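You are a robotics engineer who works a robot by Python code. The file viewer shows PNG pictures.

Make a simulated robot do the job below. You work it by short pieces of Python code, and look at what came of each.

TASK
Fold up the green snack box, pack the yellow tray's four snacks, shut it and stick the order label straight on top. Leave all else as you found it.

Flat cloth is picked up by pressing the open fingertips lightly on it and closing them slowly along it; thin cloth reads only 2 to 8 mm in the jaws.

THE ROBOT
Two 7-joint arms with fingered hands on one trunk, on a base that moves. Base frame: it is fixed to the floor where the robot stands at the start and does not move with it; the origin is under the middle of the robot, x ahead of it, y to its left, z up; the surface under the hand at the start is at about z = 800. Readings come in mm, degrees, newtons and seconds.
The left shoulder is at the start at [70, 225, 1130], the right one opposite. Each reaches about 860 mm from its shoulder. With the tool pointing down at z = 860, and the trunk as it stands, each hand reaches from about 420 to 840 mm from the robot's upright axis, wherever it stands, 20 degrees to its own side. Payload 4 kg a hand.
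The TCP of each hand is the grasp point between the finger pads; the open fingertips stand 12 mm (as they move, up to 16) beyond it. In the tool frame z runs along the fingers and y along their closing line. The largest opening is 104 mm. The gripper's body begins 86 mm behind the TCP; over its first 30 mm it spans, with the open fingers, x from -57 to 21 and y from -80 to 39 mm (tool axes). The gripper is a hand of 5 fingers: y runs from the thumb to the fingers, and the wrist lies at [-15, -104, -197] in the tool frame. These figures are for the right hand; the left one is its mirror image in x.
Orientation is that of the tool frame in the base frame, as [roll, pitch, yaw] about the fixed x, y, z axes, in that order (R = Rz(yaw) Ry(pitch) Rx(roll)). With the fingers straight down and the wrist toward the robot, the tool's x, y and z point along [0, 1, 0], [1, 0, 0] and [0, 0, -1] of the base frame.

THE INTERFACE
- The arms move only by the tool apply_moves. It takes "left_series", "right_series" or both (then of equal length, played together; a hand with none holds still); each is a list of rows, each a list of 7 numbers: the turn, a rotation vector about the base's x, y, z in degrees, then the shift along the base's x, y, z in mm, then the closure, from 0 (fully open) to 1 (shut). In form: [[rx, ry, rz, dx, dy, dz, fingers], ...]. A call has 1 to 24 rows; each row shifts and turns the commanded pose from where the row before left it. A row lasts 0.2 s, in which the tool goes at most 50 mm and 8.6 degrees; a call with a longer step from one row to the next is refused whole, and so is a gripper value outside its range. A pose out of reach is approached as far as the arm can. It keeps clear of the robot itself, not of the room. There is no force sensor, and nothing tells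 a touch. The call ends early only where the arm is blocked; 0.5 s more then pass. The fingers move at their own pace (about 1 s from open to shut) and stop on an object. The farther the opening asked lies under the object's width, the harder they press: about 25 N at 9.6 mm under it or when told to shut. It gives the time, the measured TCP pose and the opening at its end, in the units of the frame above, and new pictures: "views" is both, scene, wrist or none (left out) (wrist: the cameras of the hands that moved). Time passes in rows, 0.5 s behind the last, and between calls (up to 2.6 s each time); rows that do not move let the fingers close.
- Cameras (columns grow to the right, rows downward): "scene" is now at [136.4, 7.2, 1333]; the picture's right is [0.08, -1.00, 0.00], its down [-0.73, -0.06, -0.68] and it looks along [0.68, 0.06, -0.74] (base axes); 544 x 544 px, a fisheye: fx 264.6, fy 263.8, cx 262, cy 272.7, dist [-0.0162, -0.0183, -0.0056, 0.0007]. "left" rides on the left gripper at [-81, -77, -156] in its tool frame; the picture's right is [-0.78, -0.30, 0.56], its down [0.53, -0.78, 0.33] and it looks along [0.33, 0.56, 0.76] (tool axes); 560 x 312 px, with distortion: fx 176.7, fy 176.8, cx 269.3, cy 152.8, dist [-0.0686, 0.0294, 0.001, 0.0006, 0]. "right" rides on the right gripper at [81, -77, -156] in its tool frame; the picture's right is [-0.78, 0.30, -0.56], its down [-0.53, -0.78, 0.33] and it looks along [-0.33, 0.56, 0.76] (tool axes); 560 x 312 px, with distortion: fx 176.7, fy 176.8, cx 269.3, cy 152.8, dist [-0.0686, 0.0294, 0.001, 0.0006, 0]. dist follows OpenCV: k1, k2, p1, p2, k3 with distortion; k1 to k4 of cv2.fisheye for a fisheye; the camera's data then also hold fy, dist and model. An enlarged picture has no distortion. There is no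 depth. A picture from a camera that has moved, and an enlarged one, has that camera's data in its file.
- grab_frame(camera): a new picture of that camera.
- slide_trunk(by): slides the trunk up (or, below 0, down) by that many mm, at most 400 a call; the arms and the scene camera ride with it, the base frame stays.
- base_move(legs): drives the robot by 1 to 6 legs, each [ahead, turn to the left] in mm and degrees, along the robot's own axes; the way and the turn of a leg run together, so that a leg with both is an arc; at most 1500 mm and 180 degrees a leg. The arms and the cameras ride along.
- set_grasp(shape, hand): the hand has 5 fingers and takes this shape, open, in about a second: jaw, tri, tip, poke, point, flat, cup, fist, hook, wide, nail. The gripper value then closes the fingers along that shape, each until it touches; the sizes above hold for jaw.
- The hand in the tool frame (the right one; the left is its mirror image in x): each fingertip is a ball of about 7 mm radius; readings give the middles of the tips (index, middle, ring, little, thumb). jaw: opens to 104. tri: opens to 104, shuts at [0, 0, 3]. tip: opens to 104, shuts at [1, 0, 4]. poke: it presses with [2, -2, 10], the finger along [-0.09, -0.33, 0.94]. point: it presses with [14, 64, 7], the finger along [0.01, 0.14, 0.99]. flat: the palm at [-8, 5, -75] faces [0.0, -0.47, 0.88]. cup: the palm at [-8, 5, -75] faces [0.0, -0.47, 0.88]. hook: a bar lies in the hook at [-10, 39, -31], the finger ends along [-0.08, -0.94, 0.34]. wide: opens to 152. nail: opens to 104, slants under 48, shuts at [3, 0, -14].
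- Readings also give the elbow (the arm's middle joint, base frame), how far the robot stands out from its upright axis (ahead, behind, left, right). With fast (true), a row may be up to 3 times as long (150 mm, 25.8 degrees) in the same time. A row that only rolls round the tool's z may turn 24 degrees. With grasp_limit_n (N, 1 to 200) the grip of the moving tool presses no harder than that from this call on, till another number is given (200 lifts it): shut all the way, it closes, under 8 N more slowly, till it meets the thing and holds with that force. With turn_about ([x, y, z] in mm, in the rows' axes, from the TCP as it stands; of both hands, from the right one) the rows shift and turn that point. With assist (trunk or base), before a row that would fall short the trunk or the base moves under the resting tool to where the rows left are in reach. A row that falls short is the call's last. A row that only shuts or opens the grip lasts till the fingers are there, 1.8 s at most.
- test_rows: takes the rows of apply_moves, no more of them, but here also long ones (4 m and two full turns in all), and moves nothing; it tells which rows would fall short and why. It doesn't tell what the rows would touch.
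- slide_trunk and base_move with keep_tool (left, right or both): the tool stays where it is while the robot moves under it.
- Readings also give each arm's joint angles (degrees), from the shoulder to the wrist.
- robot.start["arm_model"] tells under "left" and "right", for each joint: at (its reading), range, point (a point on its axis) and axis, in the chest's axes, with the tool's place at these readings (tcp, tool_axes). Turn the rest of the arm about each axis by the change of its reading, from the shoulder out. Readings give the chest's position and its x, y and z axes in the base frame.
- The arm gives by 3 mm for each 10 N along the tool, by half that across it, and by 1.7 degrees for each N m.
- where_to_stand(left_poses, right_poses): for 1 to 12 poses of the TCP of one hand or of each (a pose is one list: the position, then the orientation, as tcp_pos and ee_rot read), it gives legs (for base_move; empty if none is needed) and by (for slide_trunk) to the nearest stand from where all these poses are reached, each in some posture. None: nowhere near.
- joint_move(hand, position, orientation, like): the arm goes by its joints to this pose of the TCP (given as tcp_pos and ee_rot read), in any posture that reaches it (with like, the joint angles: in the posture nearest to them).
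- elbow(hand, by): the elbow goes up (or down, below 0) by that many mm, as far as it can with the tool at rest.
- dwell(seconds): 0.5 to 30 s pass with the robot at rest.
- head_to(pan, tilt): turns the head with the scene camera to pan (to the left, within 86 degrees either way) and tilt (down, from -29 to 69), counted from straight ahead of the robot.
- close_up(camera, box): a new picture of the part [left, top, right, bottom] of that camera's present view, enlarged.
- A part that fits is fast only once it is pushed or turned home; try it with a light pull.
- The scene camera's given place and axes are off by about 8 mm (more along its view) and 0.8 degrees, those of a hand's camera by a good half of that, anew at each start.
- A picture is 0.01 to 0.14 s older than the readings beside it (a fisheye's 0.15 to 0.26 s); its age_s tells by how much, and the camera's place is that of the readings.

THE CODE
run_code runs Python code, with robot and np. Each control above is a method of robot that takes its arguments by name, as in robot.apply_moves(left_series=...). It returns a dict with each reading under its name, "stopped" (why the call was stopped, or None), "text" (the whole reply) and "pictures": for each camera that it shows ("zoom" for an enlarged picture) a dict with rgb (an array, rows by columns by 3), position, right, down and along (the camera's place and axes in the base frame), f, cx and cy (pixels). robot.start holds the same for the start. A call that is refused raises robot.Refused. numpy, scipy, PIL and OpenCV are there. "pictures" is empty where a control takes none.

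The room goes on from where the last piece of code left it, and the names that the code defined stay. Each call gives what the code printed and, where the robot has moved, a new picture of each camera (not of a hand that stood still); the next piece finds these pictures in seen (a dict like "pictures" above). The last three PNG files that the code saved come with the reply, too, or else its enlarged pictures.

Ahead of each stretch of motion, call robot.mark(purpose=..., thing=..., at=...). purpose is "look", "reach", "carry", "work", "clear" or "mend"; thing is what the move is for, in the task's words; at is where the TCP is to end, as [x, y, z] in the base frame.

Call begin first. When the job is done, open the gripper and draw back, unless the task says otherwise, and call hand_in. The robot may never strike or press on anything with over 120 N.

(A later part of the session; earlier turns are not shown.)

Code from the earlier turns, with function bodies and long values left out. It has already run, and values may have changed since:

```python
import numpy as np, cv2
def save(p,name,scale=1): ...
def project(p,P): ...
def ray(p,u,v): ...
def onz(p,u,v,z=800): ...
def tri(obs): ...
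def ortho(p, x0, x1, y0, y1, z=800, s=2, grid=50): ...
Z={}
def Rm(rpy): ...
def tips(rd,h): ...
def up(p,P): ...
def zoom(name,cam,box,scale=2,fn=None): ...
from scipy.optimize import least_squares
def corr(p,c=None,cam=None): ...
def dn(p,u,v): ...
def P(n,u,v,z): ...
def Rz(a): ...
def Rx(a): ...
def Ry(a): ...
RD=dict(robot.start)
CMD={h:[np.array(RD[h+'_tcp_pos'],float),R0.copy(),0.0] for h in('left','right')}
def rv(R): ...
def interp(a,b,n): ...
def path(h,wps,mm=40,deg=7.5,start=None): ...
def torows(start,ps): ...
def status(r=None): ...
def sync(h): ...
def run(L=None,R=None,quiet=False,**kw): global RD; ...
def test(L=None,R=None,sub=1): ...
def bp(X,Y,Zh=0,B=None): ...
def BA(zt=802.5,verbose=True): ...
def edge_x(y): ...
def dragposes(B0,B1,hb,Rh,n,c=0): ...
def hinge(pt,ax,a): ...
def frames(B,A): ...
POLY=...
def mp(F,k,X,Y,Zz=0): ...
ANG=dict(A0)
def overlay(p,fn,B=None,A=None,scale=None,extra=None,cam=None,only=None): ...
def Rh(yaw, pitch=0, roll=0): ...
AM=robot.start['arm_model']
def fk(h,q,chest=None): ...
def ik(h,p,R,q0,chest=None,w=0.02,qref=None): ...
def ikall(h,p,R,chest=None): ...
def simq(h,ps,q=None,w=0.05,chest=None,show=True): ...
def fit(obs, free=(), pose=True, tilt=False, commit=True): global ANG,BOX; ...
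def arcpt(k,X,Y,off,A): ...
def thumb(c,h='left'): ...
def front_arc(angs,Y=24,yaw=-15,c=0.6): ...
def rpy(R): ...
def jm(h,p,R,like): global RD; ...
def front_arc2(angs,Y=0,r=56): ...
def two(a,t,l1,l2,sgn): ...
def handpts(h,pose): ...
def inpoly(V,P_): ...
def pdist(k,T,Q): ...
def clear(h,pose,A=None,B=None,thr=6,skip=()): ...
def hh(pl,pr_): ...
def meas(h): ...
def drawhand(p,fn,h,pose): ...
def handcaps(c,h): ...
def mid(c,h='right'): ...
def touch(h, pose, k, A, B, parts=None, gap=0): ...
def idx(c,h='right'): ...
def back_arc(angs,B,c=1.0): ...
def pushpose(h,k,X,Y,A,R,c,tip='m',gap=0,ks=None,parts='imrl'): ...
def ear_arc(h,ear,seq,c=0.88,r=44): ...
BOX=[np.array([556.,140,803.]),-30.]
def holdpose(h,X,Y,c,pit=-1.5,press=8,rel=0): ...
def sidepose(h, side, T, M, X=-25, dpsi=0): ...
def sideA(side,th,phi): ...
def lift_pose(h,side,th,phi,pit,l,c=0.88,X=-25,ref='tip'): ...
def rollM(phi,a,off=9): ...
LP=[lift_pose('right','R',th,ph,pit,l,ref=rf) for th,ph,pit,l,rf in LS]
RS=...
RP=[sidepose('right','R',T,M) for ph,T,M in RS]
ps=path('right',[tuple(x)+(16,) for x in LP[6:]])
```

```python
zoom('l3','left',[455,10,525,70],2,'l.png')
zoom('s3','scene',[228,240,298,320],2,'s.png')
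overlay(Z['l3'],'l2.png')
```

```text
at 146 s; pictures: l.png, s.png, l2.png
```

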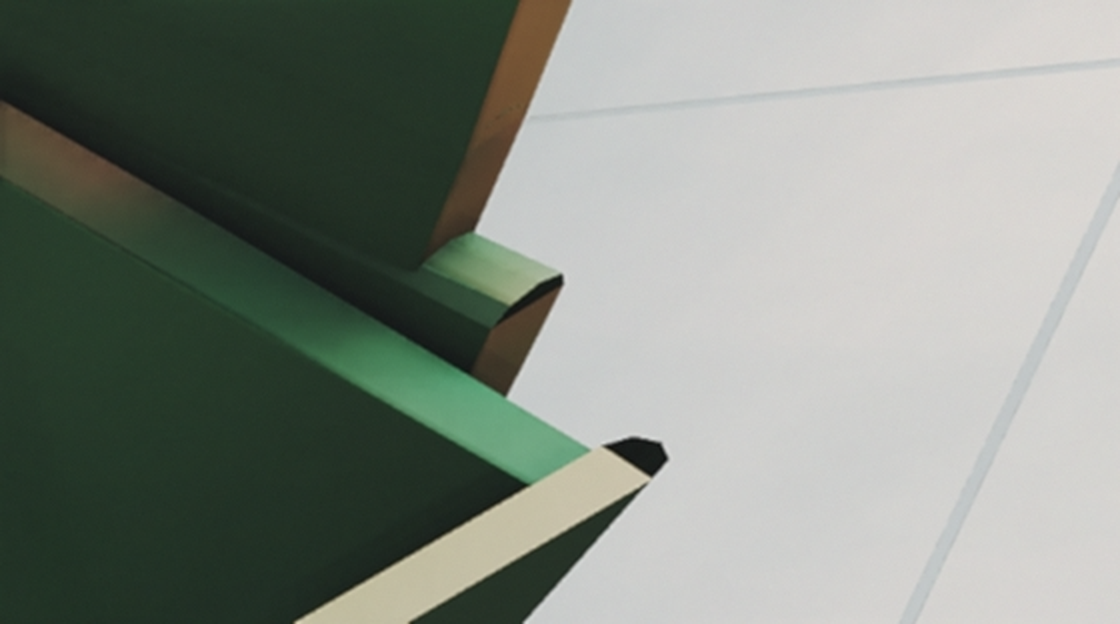

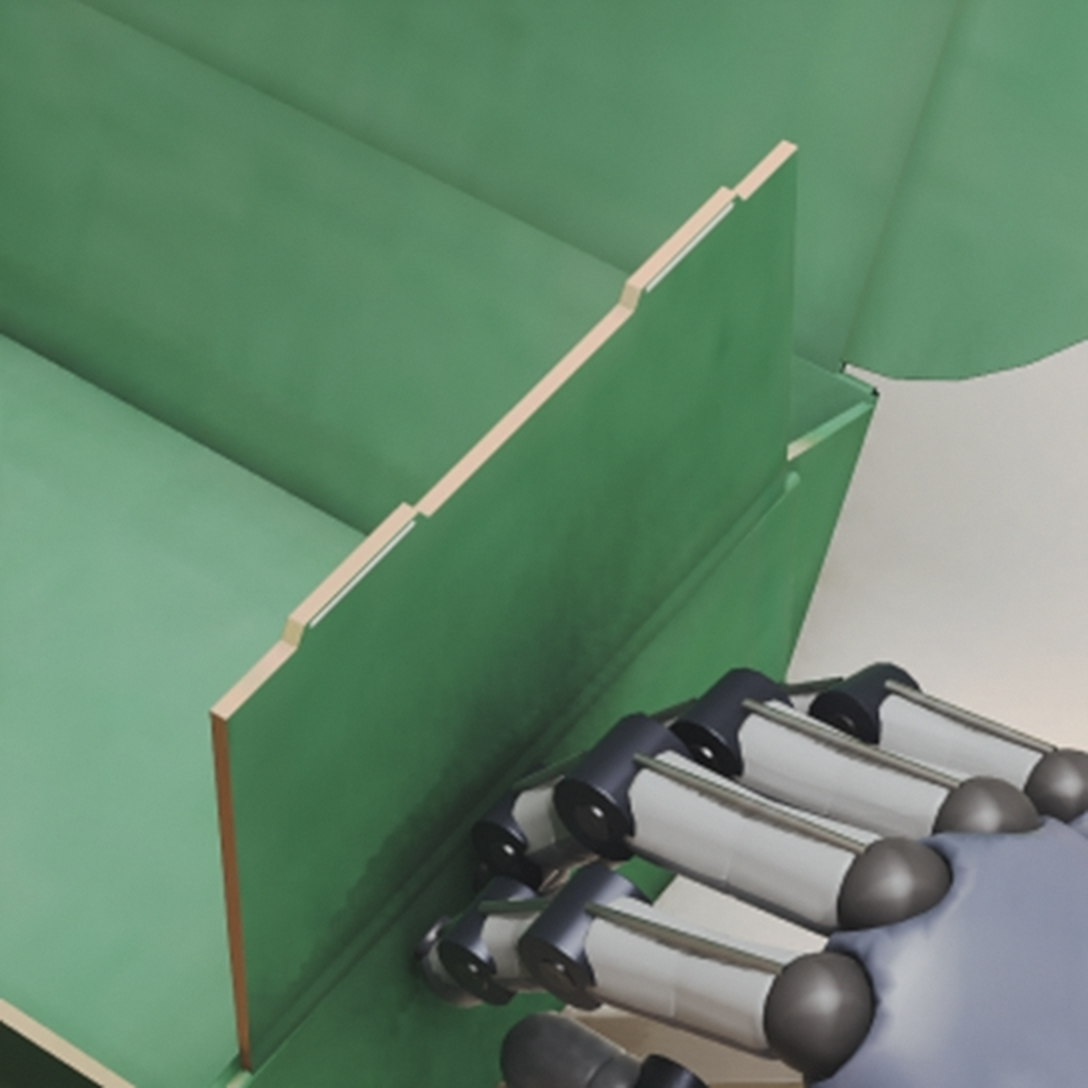

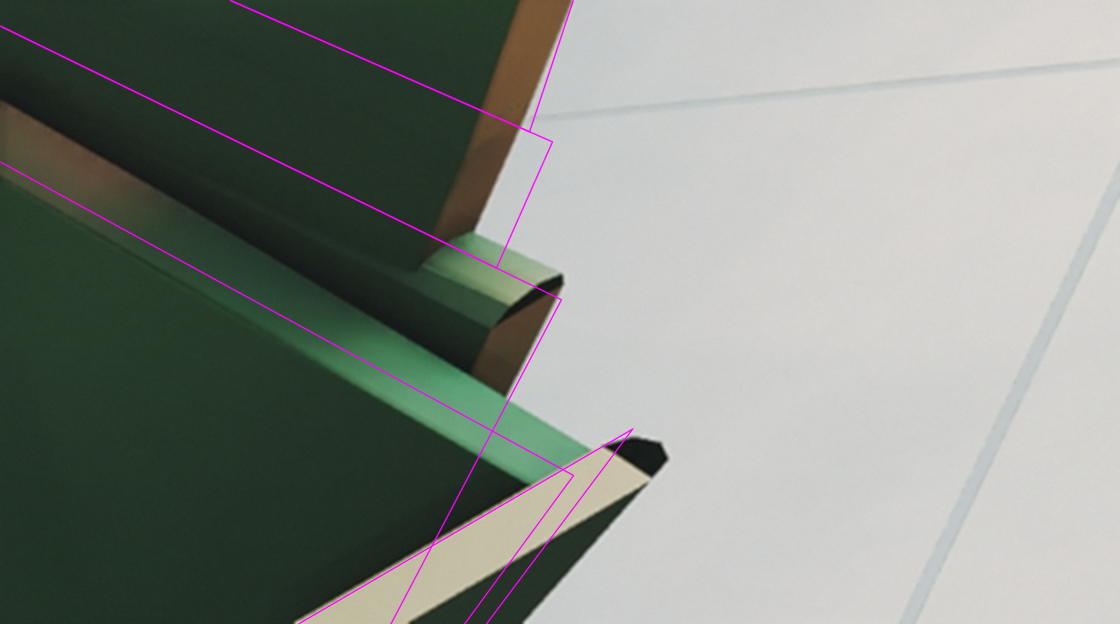

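```python
print(AM['right']['range'])
def selfmotion(h,p,R,q0,q3s):
    out=[];q=np.array(q0,float);rg=np.array(AM[h]['range'])
    for v in q3s:
        def f(x):
            a,b,_=fk(h,x);return np.r_[a-p,rv(b@R.T)*4,(x[2]-v)*2]
        s=least_squares(f,np.clip(q,rg[:,0]+1,rg[:,1]-1),bounds=(rg[:,0],rg[:,1]));q=s.x;out.append(q)
        print(q.round(),round(np.linalg.norm(s.fun),1),fk(h,q)[2][3].round())
    return out
qs=selfmotion('right',CMD['right'][0],CMD['right'][1],RD['right_joint angles'],range(-80,-30,5))
for k in (3,5,7):
    print('from',qs[k].round())
    simq('right',path('right',[tuple(x)+(16,) for x in RP],deg=6),q=qs[k])
```

```text
[[-66.0, 170.0], [-23.0, 147.0], [-147.0, 147.0], [2.0, 144.0], [-164.0, 164.0], [-115.0, 115.0], [-172.0, 172.0]]
[ 38.  42. -80. 108.  67.  25. -22.] 0.0 [ 231. -433.  928.]
[ 34.  42. -75. 108.  62.  22. -18.] 0.0 [ 219. -430.  916.]
[ 30.  41. -70. 108.  55.  19. -13.] 0.0 [ 207. -426.  905.]
[ 26.  39. -65. 108.  46.  16.  -6.] 0.0 [ 195. -421.  893.]
[ 23.  38. -60. 108.  34.  14.   4.] 0.0 [ 182. -414.  882.]
[ 19.  36. -55. 108.  18.  13.  18.] 0.0 [ 169. -406.  870.]
[ 15.  34. -50. 108.  -3.  12.  37.] 0.0 [ 156. -396.  859.]
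[ 12.  31. -45. 108. -24.  13.  56.] 0.0 [ 142. -383.  847.]
[  8.  28. -40. 108. -42.  16.  71.] 0.0 [ 128. -368.  836.]
[  5.  24. -35. 108. -56.  19.  82.] 0.0 [ 114. -350.  826.]
from [ 26.  39. -65. 108.  46.  16.  -6.]
0 [ 27.  39. -66. 107.  45.  23.  -5.] 0.0 [ 198. -417.  892.]
1 [ 28.  37. -67. 104.  44.  27.  -4.] 0.0 [ 204. -408.  888.]
2 [ 28.  36. -65. 107.  46.  20.  -6.] 0.0 [ 205. -407.  887.]
3 [ 27.  35. -61. 109.  47.  12.  -7.] 0.0 [ 204. -402.  884.]
4 [ 25.  34. -57. 111.  47.   1.  -7.] 0.0 [ 200. -395.  877.]
5 [ 24.  32. -53. 113.  45. -10.  -6.] 0.0 [ 200. -385.  870.]
6 [ 25.  30. -51. 114.  43. -17.  -4.] 0.0 [ 203. -378.  868.]
7 [ 26.  29. -50. 115.  42. -24.  -2.] 0.0 [ 209. -372.  867.]
8 [ 27.  28. -50. 115.  41. -30.  -0.] 0.0 [ 217. -366.  868.]
9 [ 29.  27. -50. 115.  40. -35.   2.] 0.0 [ 226. -361.  871.]
10 [ 31.  26. -50. 115.  40. -41.   3.] 0.0 [ 236. -356.  875.]
11 [ 33.  25. -51. 115.  40. -46.   5.] 0.0 [ 248. -350.  880.]
12 [ 36.  24. -52. 114.  41. -52.   6.] 0.0 [ 261. -344.  887.]
13 [ 39.  22. -53. 113.  41. -58.   7.] 0.0 [ 274. -336.  894.]
14 [ 42.  21. -54. 111.  43. -63.   8.] 0.0 [ 286. -328.  901.]
15 [ 44.  19. -55. 109.  44. -69.   9.] 0.0 [ 298. -319.  909.]
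16 [ 46.  19. -56. 108.  45. -72.  10.] 0.0 [ 304. -315.  914.]
17 [ 47.  18. -57. 107.  46. -75.  10.] 0.0 [ 311. -309.  919.]
from [ 19.  36. -55. 108.  18.  13.  18.]
0 [ 18.  34. -54. 107.  17.  18.  18.] 0.0 [ 165. -398.  863.]
1 [ 18.  32. -53. 104.  17.  22.  17.] 0.0 [ 168. -386.  857.]
2 [ 20.  32. -54. 107.  18.  15.  18.] 0.0 [ 176. -389.  862.]
3 [ 22.  33. -55. 109.  18.   9.  19.] 0.0 [ 186. -390.  867.]
4 [ 25.  34. -56. 111.  20.   0.  20.] 0.0 [ 199. -394.  876.]
5 [ 29.  34. -58. 113.  21.  -7.  21.] 0.0 [ 215. -397.  886.]
6 [ 32.  34. -60. 114.  23. -13.  22.] 0.0 [ 227. -398.  894.]
7 [ 35.  34. -62. 115.  25. -18.  22.] 0.0 [ 239. -397.  903.]
8 [ 38.  34. -63. 115.  27. -23.  22.] 0.0 [ 251. -396.  911.]
9 [ 41.  34. -65. 115.  30. -28.  23.] 0.0 [ 263. -394.  920.]
10 [ 44.  33. -66. 115.  33. -32.  23.] 0.0 [ 275. -390.  929.]
11 [ 47.  32. -68. 115.  35. -37.  22.] 0.0 [ 286. -385.  937.]
12 [ 50.  31. -69. 114.  39. -42.  22.] 0.0 [ 299. -379.  947.]
13 [ 53.  29. -70. 113.  42. -48.  22.] 0.0 [ 311. -371.  956.]
14 [ 56.  28. -71. 111.  45. -53.  22.] 0.0 [ 322. -362.  965.]
15 [ 58.  26. -72. 109.  48. -57.  21.] 0.0 [ 332. -353.  974.]
16 [ 60.  25. -73. 108.  50. -60.  21.] 0.0 [ 338. -347.  979.]
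17 [ 61.  24. -73. 107.  52. -63.  21.] 0.0 [ 343. -341.  984.]
from [ 12.  31. -45. 108. -24.  13.  56.]
0 [  9.  27. -40. 107. -24.  19.  53.] 0.0 [ 129. -364.  834.]
1 [  8.  24. -39. 104. -23.  22.  51.] 0.0 [ 128. -346.  826.]
2 [ 12.  26. -43. 107. -24.  16.  54.] 0.0 [ 146. -360.  837.]
3 [ 17.  29. -48. 109. -23.   9.  57.] 0.0 [ 168. -375.  851.]
4 [ 25.  33. -56. 111. -20.   0.  60.] 0.0 [ 198. -394.  875.]
5 [ 34.  36. -65. 113. -15.  -7.  61.] 0.0 [ 231. -407.  904.]
6 [ 41.  38. -71. 114. -11. -12.  61.] 0.0 [ 252. -412.  926.]
7 [ 47.  38. -77. 115.  -6. -16.  61.] 0.0 [ 271. -414.  948.]
8 [ 54.  38. -82. 115.  -0. -19.  60.] 0.0 [ 289. -414.  969.]
9 [ 59.  38. -86. 115.   6. -23.  59.] 0.0 [ 305. -411.  990.]
10 [ 65.  37. -90. 115.  12. -25.  58.] 0.0 [ 320. -406. 1011.]
11 [ 70.  35. -94. 115.  18. -28.  57.] 0.0 [ 332. -400. 1031.]
12 [ 76.  33. -98. 114.  25. -30.  55.] 0.0 [ 346. -390. 1054.]
13 [  81.   31. -102.  113.   33.  -32.   53.] 0.0 [ 357. -379. 1077.]
14 [  85.   29. -105.  111.   41.  -34.   50.] 0.0 [ 366. -367. 1097.]
15 [  88.   26. -107.  109.   49.  -35.   47.] 0.0 [ 373. -354. 1115.]
16 [  90.   25. -108.  108.   54.  -36.   45.] 0.0 [ 377. -346. 1125.]
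17 [  92.   23. -109.  107.   59.  -38.   43.] 0.0 [ 380. -338. 1133.]
at 146 s; pictures: none, as the robot has not moved
```

```python
robot.mark(purpose='work',thing='green snack box: right inner wall',at=[float(v) for v in RP[4][0]])
RD=robot.elbow(hand='right',by=-48);print(RD['stopped']);status()
ps=path('right',[tuple(x)+(7,) for x in RP],deg=6)
r=test(R=ps)
```

```text
None
left tcp [523.5 207.2 816.9] err [ 1.8 -1.2  8.7] rot err [-0.3 -1.5 -0.2] w 71.7 elbow [199.5, 415.6, 894.7] q [25.4, 36.6, -22.7, 110.7, 45.0, -80.7, 3.0]
right tcp [461.9  35.7 859.1] err [-1.3 -1.2  2.3] rot err [ 0.3 -0.2 -0.2] w 10.7 elbow [194.3, -420.6, 896.5] q [26.4, 39.7, -65.2, 108.5, 47.4, 17.0, -7.3]
every row is in reach
right fingertips at the last pose, as now bent (base frame): [[478.0, 73.0, 842.0], [493.0, 65.0, 841.0], [506.0, 56.0, 846.0], [521.0, 49.0, 859.0], [469.0, 47.0, 841.0]]
at 148 s; pictures: scene
```

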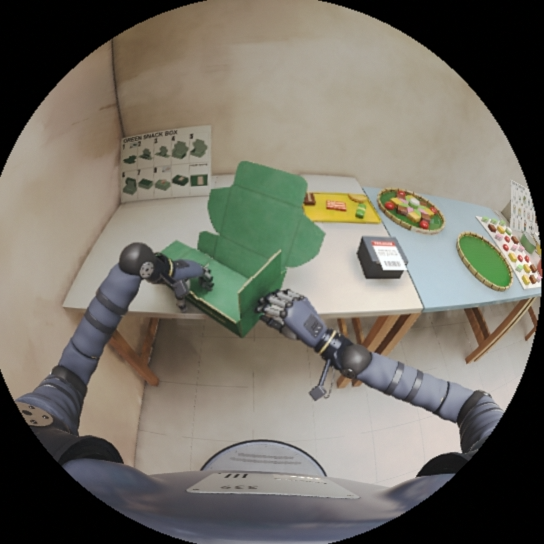

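```python
ps=path('right',[tuple(x)+(7,) for x in RP[:4]],deg=6)
run(R=ps)
ANG.update(sideA('R',90,70))
zoom('s','scene',[190,220,330,360],2);overlay(Z['s'],'s.png')
zoom('l','left',[280,0,560,156],2,'l.png')
```

```text
left tcp [523.2 208.9 816.8] err [1.5 0.5 8.6] rot err [-0.3 -1.8  0.1] w 76.8 elbow [199.5, 415.6, 894.7] q [25.3, 36.7, -22.6, 110.9, 44.8, -80.7, 3.2]
right tcp [477.5  62.4 882.5] err [-2.  -0.9  2.7] rot err [ 0.5 -0.3  0. ] w 65.8 elbow [198.0, -383.9, 865.4] q [23.2, 31.0, -51.2, 113.2, 49.2, -10.5, -10.8]
at 151 s; pictures: scene, right, s.png, l.png
```

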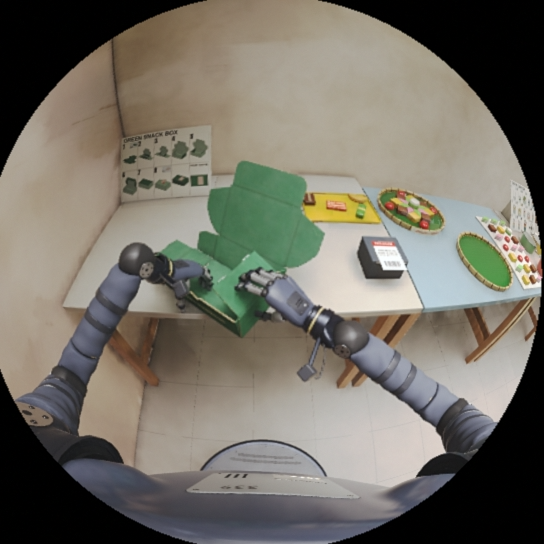

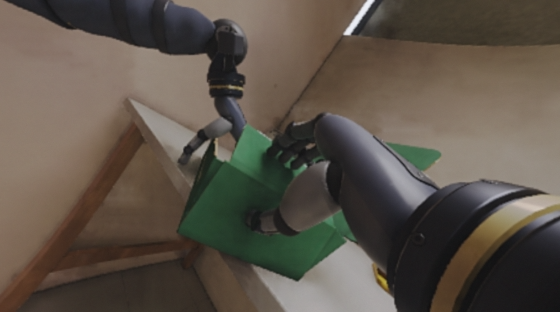

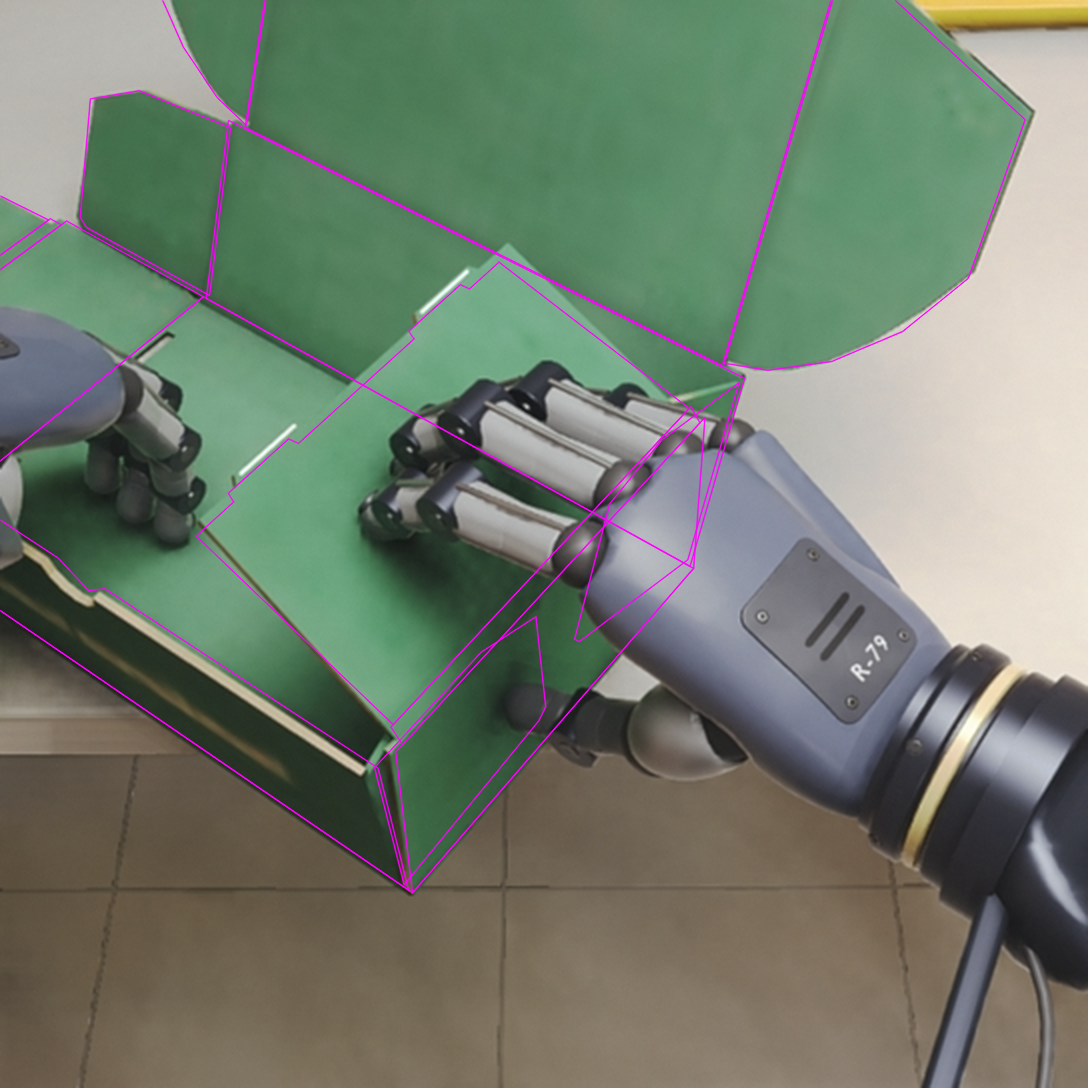

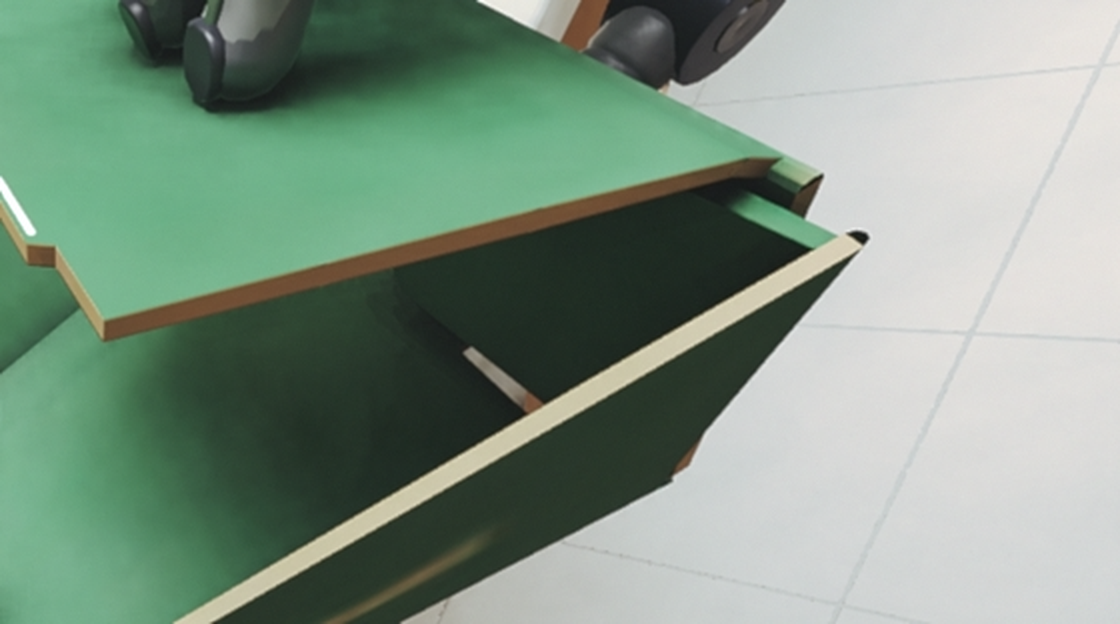

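```python
robot.mark(purpose='work',thing='green snack box: right inner wall',at=[float(v) for v in RP[6][0]])
ps=path('right',[tuple(x)+(7,) for x in RP[4:7]],deg=6)
run(R=ps)
ANG.update(sideA('R',90,130))
zoom('s','scene',[190,220,330,360],2);overlay(Z['s'],'s.png')
zoom('l','left',[280,0,560,156],2,'l.png')
```

```text
left tcp [521.8 209.6 815.7] err [0.1 1.2 7.5] rot err [-0.2 -1.8  0.2] w 76.4 elbow [201.0, 419.4, 893.0] q [25.2, 36.7, -22.6, 110.7, 44.7, -80.6, 3.1]
right tcp [481.8  69.  881.9] err [-0.1  1.8 25.2] rot err [ 3.5 -2.8  0. ] w 49.9 elbow [267.4, -328.2, 883.7] q [35.8, 20.5, -48.0, 114.7, 40.9, -58.3, 4.2]
at 153 s; pictures: scene, right, left, s.png, l.png
```

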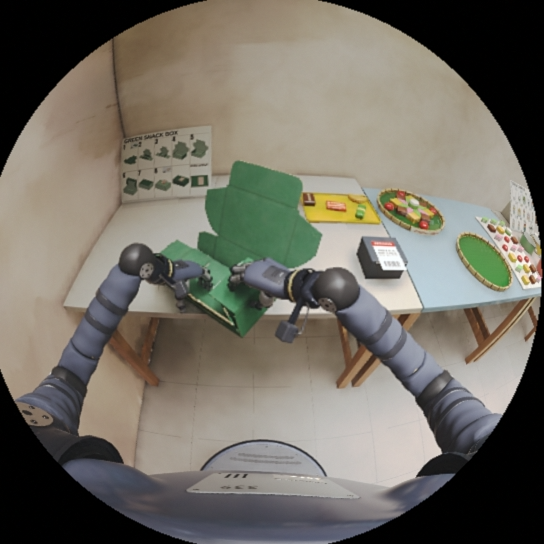

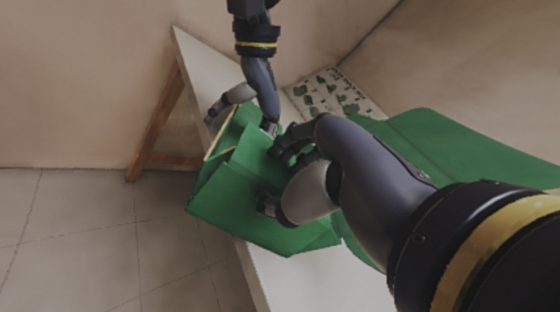

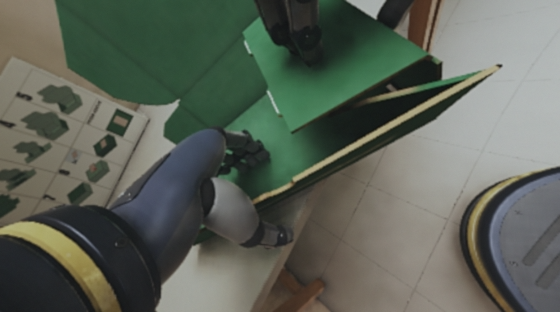

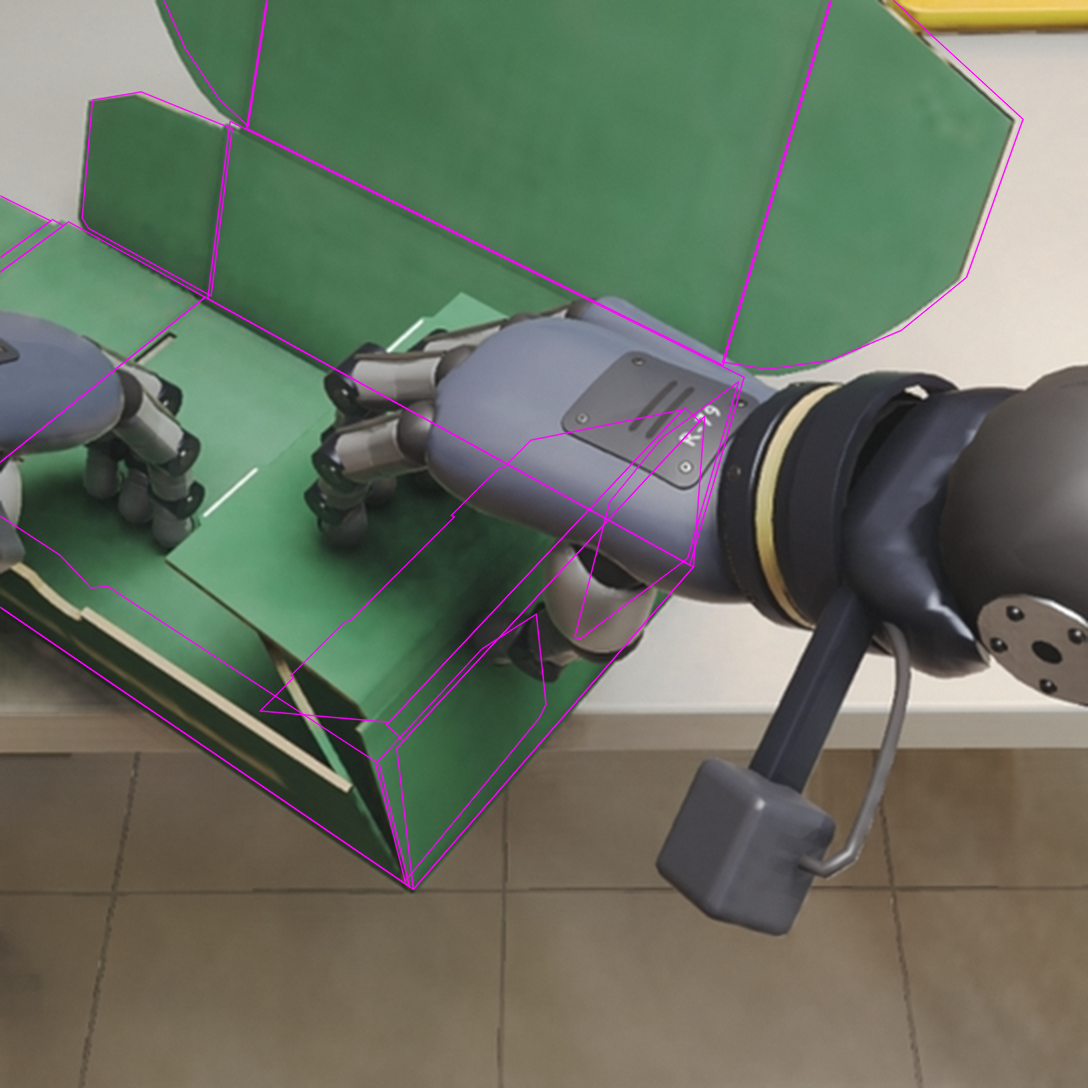

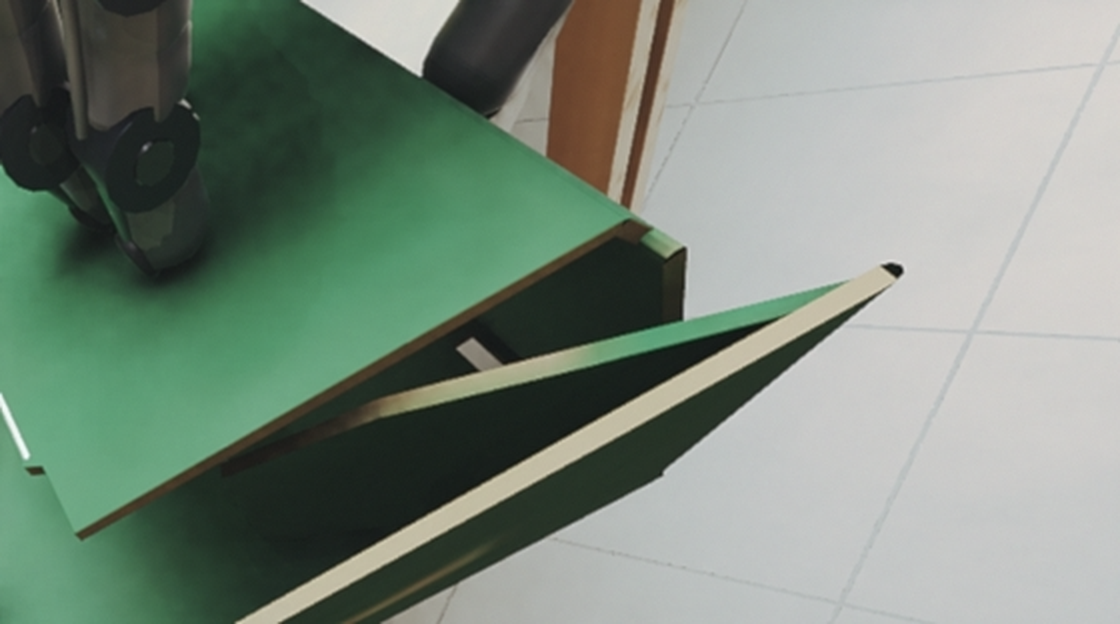

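```python
def tobox(p,B=None):
    B=B or BOX;return (np.array(p)-B[0])@Rz(B[1])
print(RD['text'])
T=tips(RD,'right');print(np.round(tobox(T),1))
zoom('l2','left',[200,0,520,180],2,'l.png')
zoom('r2','right',[150,80,400,290],2,'r.png')
save(Z['s'],'s.png',2)
```

```text
t: 152.8
left_tcp_pos: [521.8, 209.6, 815.7]
left_ee_rot: [-178.2, -0.7, 60.1]
left_grip_width: 76.4
left_shape: jaw
left_fingertips: [[-5.8, 45.2, 4.8], [11.0, 47.6, 4.0], [27.4, 45.4, -0.1], [43.5, 46.8, -14.6], [1.2, -46.3, 3.0]]
left_joint angles: [25.2, 36.7, -22.6, 110.7, 44.7, -80.6, 3.1]
left_elbow: [201.0, 419.4, 893.0]
right_tcp_pos: [481.8, 69.0, 881.9]
right_ee_rot: [156.2, 0.5, 148.4]
right_grip_width: 49.9
right_shape: jaw
right_fingertips: [[5.8, 38.1, 3.8], [-12.0, 40.5, 4.6], [-27.7, 31.1, -0.2], [-41.5, 31.2, -12.4], [1.2, -17.3, 1.4]]
right_joint angles: [35.8, 20.5, -48.0, 114.7, 40.9, -58.3, 4.2]
right_elbow: [267.4, -328.2, 883.7]
right joints allow a turn about the tool's z of: [70.0, -200.0]
trunk travel left (down, up): [-625.0, 315.0]
robot x, y, heading: [-3.0, -1.6, 0.2]
stands out: [598.0, 270.0, 495.0, 401.0]
chest position: [-4.0, -0.4, 1128.9]
chest axes: [[1.0, 0.0001, 0.0046], [-0.0001, 1.0, 0.0006], [-0.0046, -0.0006, 1.0]]
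head pan, tilt: [4.7, 47.3]
[[ -31.9  -62.    90.7]
 [ -14.1  -59.5   91.1]
 [   1.6  -70.    91.9]
 [  15.3  -74.8  103.2]
 [ -27.1 -113.7   70.6]]
at 153 s; pictures: l.png, r.png, s.png
```

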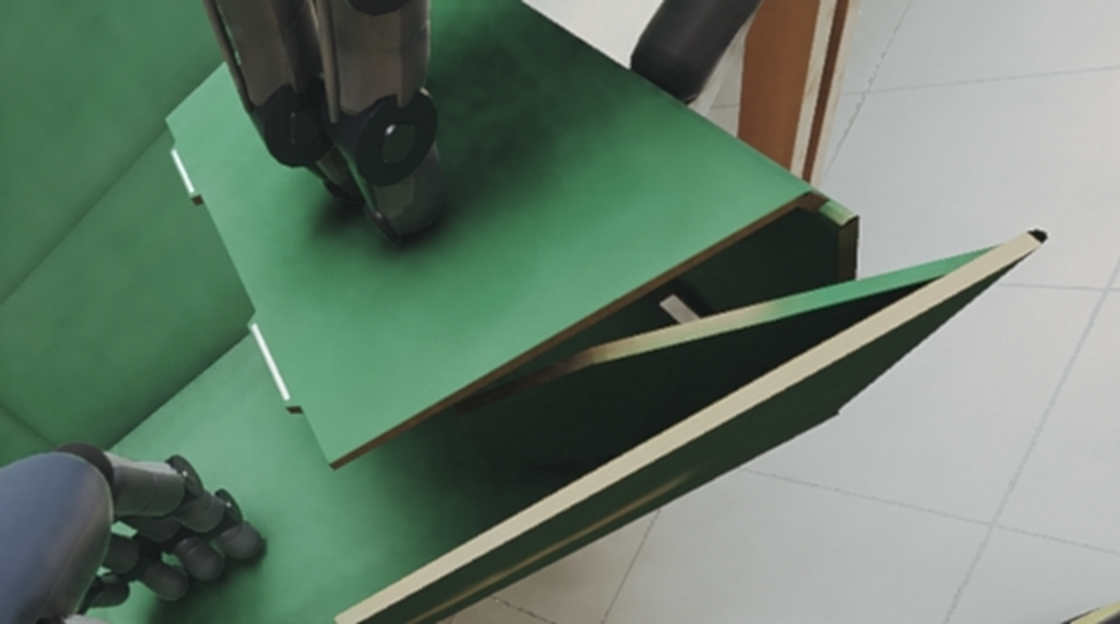

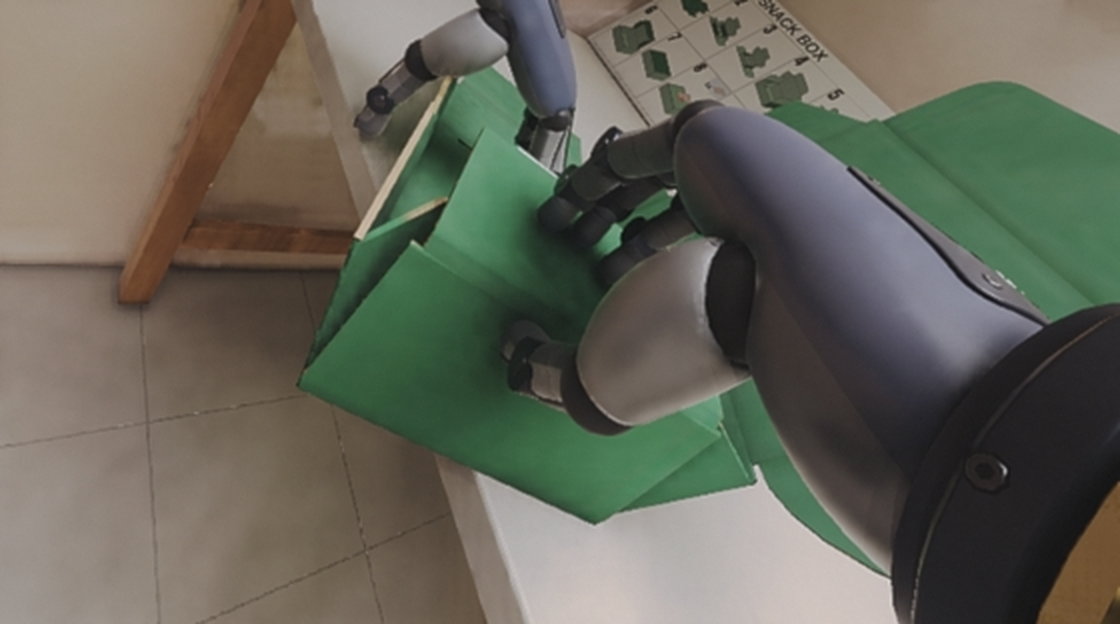

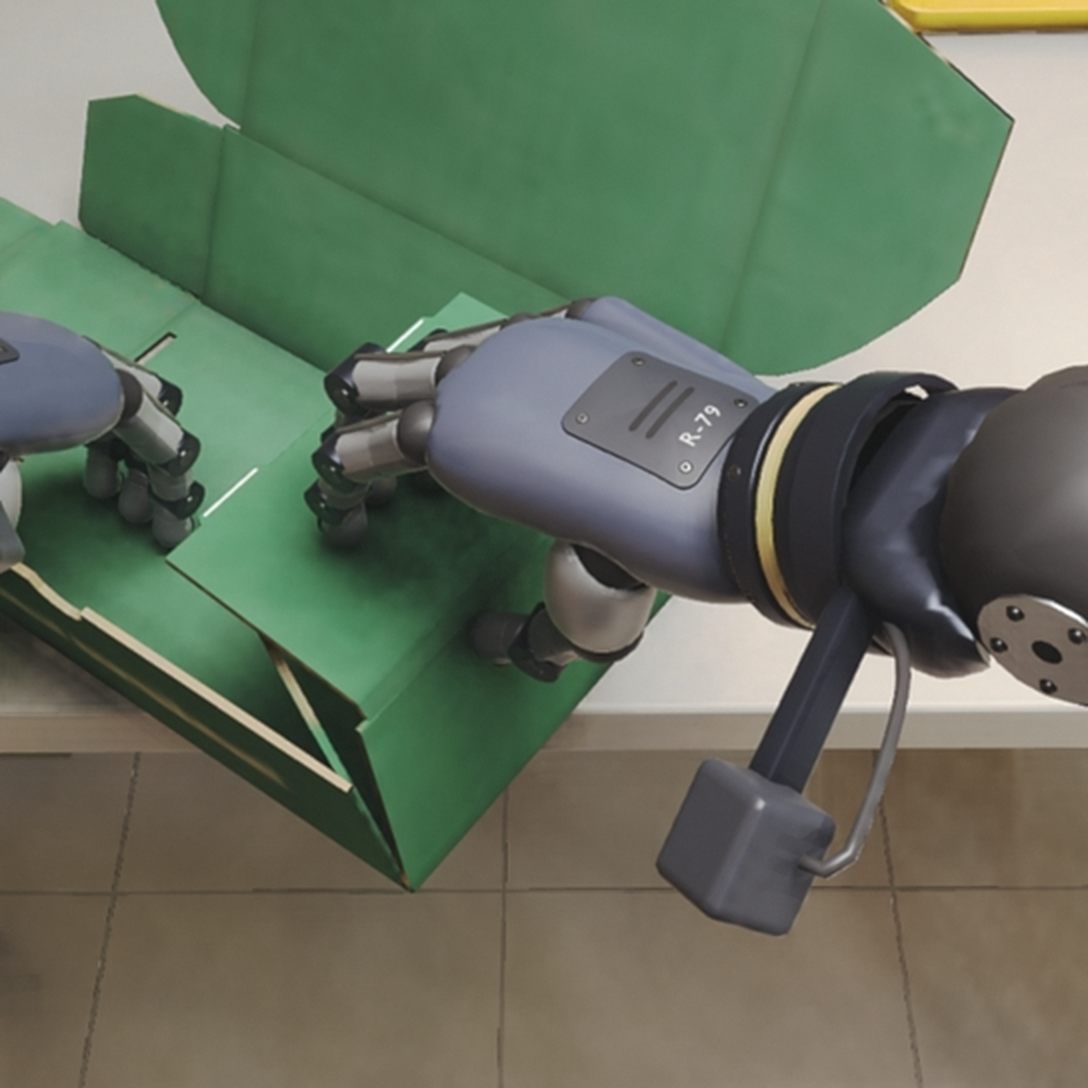

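```python
print(POLY['dL'],POLY['eBL'],POLY['tuck'],POLY['lid'],POLY['F'],POLY['B'])
A0=dict(ANG);B0=[BOX[0].copy(),BOX[1]]
ANG.update(F=74,eFR=120,eBR=120,SR=100,TR=40,IR=40)
obs=[('s',412,890,'base',-78,-117.5),('s',362,725,'SR',-78,-195.5),('s',166,560,'IR',-70.5,-279.5),('s',462,292,'IR',70.5,-279.5),('s',350,788,'F',-155,-114.5),
('s',90,100,'eBL',136,188),('s',135,95,'eBL',149.5,162.5),('s',80,218,'eBL',80,186),('s',62,222,'SL',78,117.5),
('r2',300,385,'base',-78,-117.5),('r2',597,523,'base',78,-117.5),('r2',413,241,'SR',-78,-195.5),('r2',484,128,'IR',-70.5,-279.5),('r2',355,237,'F',-155,-114.5),('r2',755,482,'B',155,-114.5),('r2',447,200,'eFR',-149.5,-162.5),
('l2',335,465,'IR',-70.5,-279.5),('l2',167,118,'IR',70.5,-279.5),('l2',1040,236,'F',-155,-114.5),('l2',857,219,'SR',-78,-195.5),('l2',595,355,'eFR',-149.5,-162.5)]
fit(obs,free=['F','B','SR',('TR','IR'),'eFR'])
overlay(Z['s'],'s.png');overlay(Z['r2'],'r.png');overlay(Z['l2'],'l.png')
```

```text
[(157, 107), (162, 123), (175, 143), (195, 162), (220, 176), (272, 176), (298, 107)] [(80, 114.5), (80, 184), (83, 188), (136, 188), (149.5, 162.5), (153, 114.5)] [(304.5, -101.5), (360, -100), (371, -94), (375.5, -82), (375.5, 82), (371, 94), (360, 100), (304.5, 101.5)] [(156, -107.5), (304.5, -107.5), (304.5, 107.5), (156, 107.5)] [(-78, -116), (-154.3, -116), (-154.3, -10), (-145, 0), (-154.3, 10), (-154.3, 116), (-78, 116)] [(78, -116), (155.5, -116), (155.5, 116), (78, 116)]
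box [556.9 140.1 803. ] [-31.9] {'F': np.float64(78.2), 'B': np.float64(72.2), 'SR': np.float64(98.2), 'TR': np.float64(39.5), 'IR': np.float64(39.5), 'eFR': np.float64(154.9)} res [ 1.9  0.3  1.5  0.8  1.7  1.1  1.9  3.  65.4  2.   2.5  0.3  0.3  1.4  2.5  1.3  2.1  1.8  2.9  4.7  1.3]
at 153 s; pictures: s.png, r.png, l.png
```

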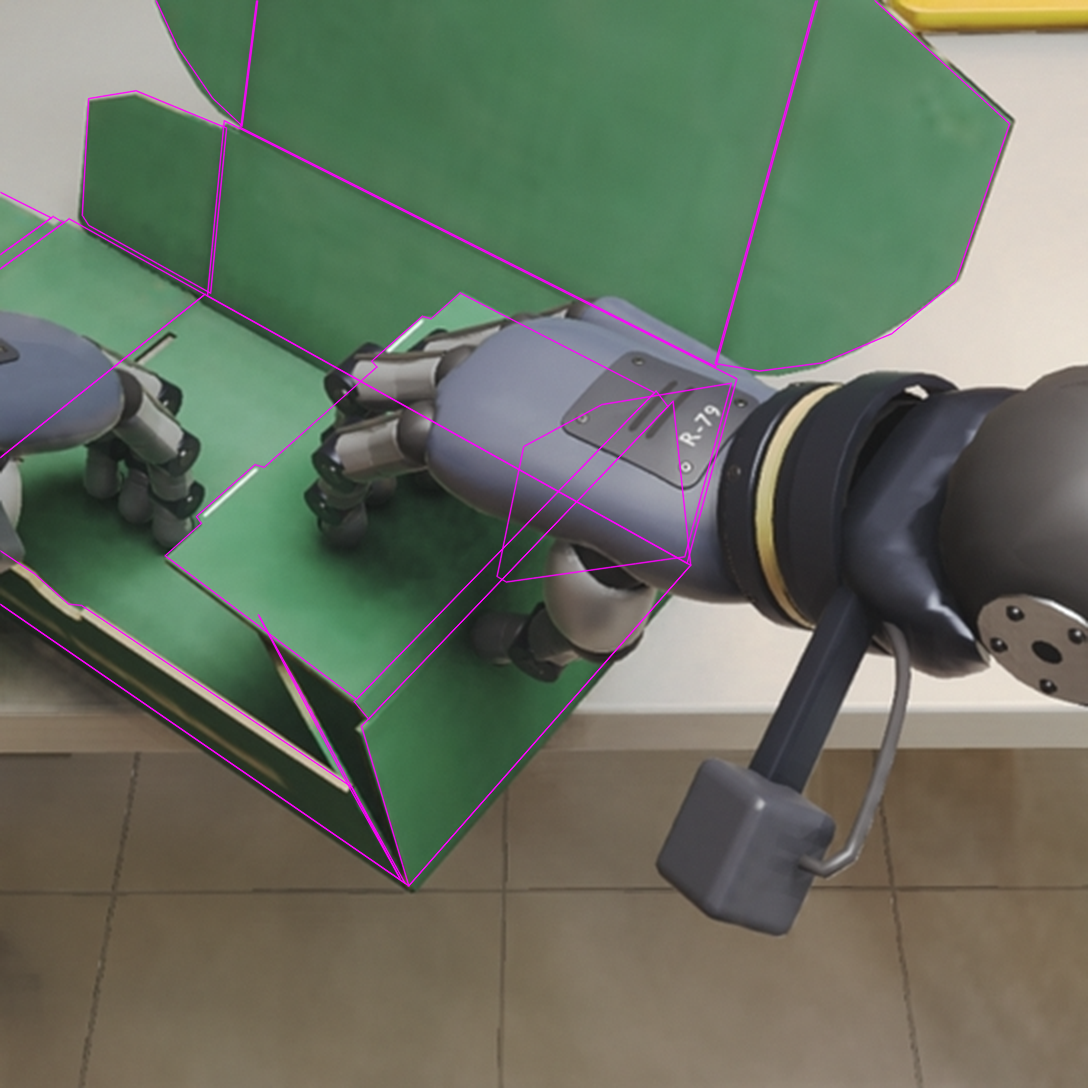

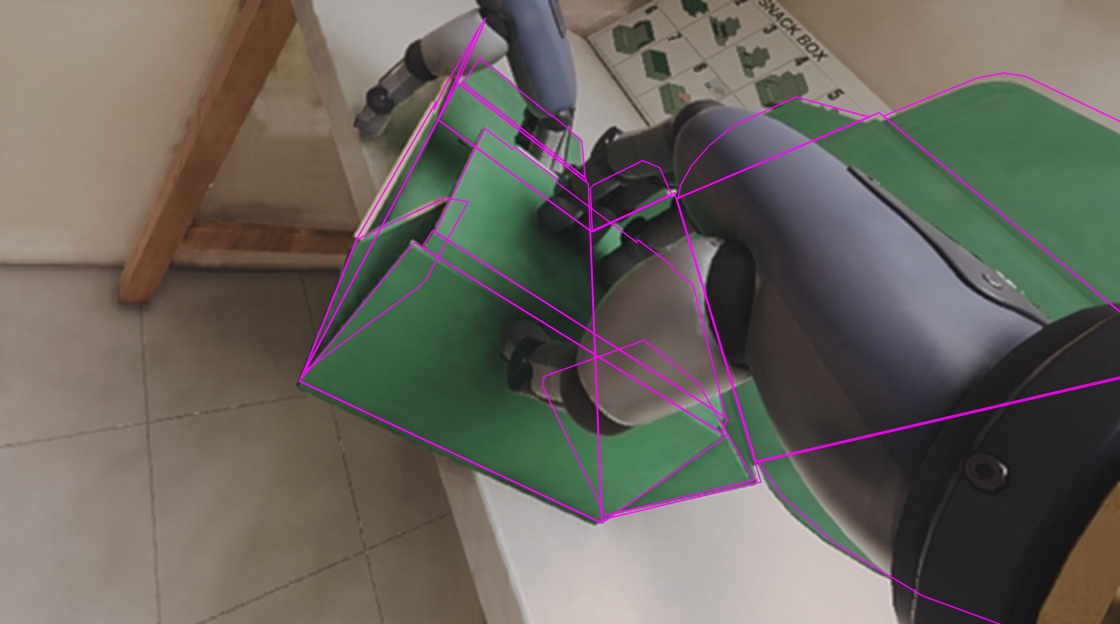

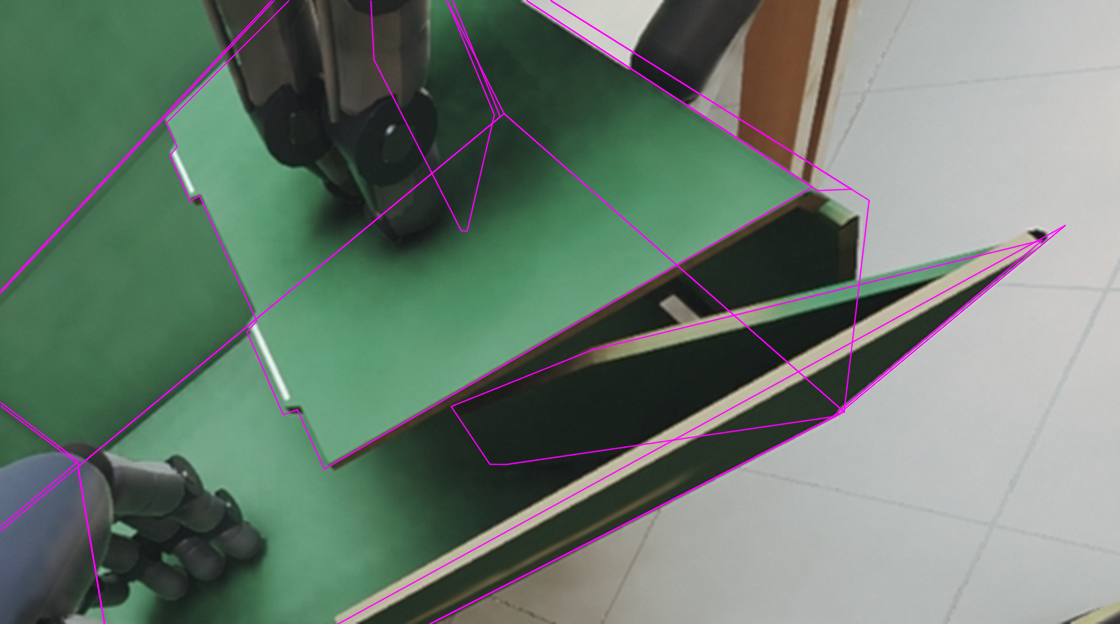

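```python
BOX=[np.array([556.0,139.6,803.]),-31.7]
ANG.update(eFR=155,eBR=120,B=72,F=78)
def ear_arc2(h,ear,seq,tip='i',show=True):
    wall=ear[1];sx=1 if wall=='B' else -1;sy=1 if ear[2]=='L' else -1;out=[]
    for e,w,psi,pit,l,r,c in seq:
        A={ear:e,wall:w};R=Rh(BOX[1]+psi,pit)
        out.append(pushpose(h,ear,sx*(78+r),sy*(114.5+l),A,R,c,tip,parts='imrl'))
        if show: print(e,out[-1][0].round(),tobox(out[-1][0]).round(),clear(h,out[-1],A,thr=5))
    return out
seq=[(-12,72,-15,42,50,54,0.55),(0,72,-15,42,50,54,0.55),(22,72,-22,38,50,52,0.5),(45,72,-32,32,50,50,0.4),(68,72,-42,26,50,50,0.3),(90,72,-52,22,50,50,0.25),(112,72,-60,22,50,50,0.25),(136,72,-66,22,52,50,0.25)]
EP=ear_arc2('left','eBL',seq)
simq('left',EP)
print()
seq=[(-12,72,-15,42,50,54,0.55),(0,72,-15,42,50,54,0.55),(22,72,-15,38,50,52,0.5),(45,72,-18,32,50,50,0.4),(68,72,-22,26,50,50,0.3),(90,72,-26,22,50,50,0.25),(112,72,-30,22,50,50,0.25),(136,72,-32,22,52,50,0.25)]
EP=ear_arc2('left','eBL',seq)
simq('left',EP)
for x in EP: print(hh(x,RP[5]))
```

```text
-12 [731. 233. 827.] [100. 172.  24.] eBL:i2(out)-3,i3(out)1,t2(in)4 | eFL:cam(in)0 | SL:t2(in)-5,t1(in)2 | TABLE:t2 -3
0 [723. 244. 832.] [ 87. 177.  29.] eBL:i2(out)-4,i3(out)-3 | eFL:cam(in)2 | SL:t2(in)-1 | TABLE:t2 1
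22 [707. 261. 836.] [ 65. 182.  33.] eBL:i2(out)-4,i3(out)-3 | SL:t2(in)4 | TL:t2(in)4
45 [688. 272. 841.] [ 43. 182.  38.] eBL:i2(out)-3,i3(out)-2
68 [670. 274. 848.] [ 27. 174.  45.] eBL:i2(out)-1,i3(out)-1
90 [661. 265. 852.] [ 24. 162.  49.] eBL:i3(out)0,i2(out)1
112 [657. 247. 852.] [ 29. 145.  49.] eBL:i3(out)0,m3(out)2,m2(out)3,i2(out)4
136 [654. 235. 852.] [ 34. 133.  49.] eBL:r3(out)0,l3(out)3,m3(out)5
0 [ 43.  15.   7.  47.  83. -63. -82.] 0.2 [299. 313. 912.]
1 [ 42.  16.   7.  50.  83. -64. -80.] 0.0 [292. 320. 908.]
2 [ 46.  20.   5.  45.  83. -73. -82.] 0.0 [303. 338. 929.]
3 [ 53.  22.   0.  36.  82. -83. -85.] 0.0 [322. 351. 963.]
4 [ 60.  23.  -5.  29.  78. -91. -90.] 0.1 [340. 352. 996.]
5 [  72.   20.  -10.   10.   74.  -96. -102.] 0.7 [ 368.  335. 1052.]
6 [  74.   18.  -12.    7.   73.  -99. -107.] 9.9 [ 374.  322. 1062.]
7 [  74.   16.  -13.    7.   72. -102. -110.] 16.9 [ 377.  314. 1064.]

-12 [731. 233. 827.] [100. 172.  24.] eBL:i2(out)-3,i3(out)1,t2(in)4 | eFL:cam(in)0 | SL:t2(in)-5,t1(in)2 | TABLE:t2 -3
0 [723. 244. 832.] [ 87. 177.  29.] eBL:i2(out)-4,i3(out)-3 | eFL:cam(in)2 | SL:t2(in)-1 | TABLE:t2 1
22 [704. 259. 836.] [ 64. 179.  33.] eBL:i2(out)-4,i3(out)-3 | SL:t2(in)4
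45 [680. 269. 841.] [ 38. 175.  38.] eBL:i2(out)-3,i3(out)-2
68 [658. 270. 848.] [ 18. 164.  45.] eBL:i2(out)-2,i3(out)-1
90 [641. 261. 852.] [  9. 148.  49.] eBL:i2(out)-0,i3(out)0
112 [634. 245. 852.] [ 11. 131.  49.] eBL:i3(out)0,i2(out)3
136 [631. 225. 850.] [ 19. 112.  47.] eBL:i3(out)0,m3(out)4
0 [ 43.  15.   7.  47.  83. -63. -82.] 0.2 [299. 313. 912.]
1 [ 42.  16.   7.  50.  83. -64. -80.] 0.0 [292. 320. 908.]
2 [ 39.  19.   6.  57.  80. -66. -73.] 0.0 [278. 334. 900.]
3 [ 38.  22.   3.  62.  77. -70. -67.] 0.0 [270. 351. 902.]
4 [ 38.  25.   0.  67.  76. -76. -62.] 0.0 [267. 364. 907.]
5 [ 39.  26.  -2.  70.  75. -80. -60.] 0.0 [268. 368. 910.]
6 [ 39.  25.  -3.  70.  76. -82. -62.] 0.0 [271. 364. 910.]
7 [ 39.  24.  -4.  71.  76. -82. -62.] 0.0 [272. 356. 907.]
cam-i2 182
cam-i2 191
cam-i2 198
cam-i2 209
i1-m2 202
i1-m2 182
i2-r3 163
i2-r3 145
at 153 s; pictures: none, as the robot has not moved
```

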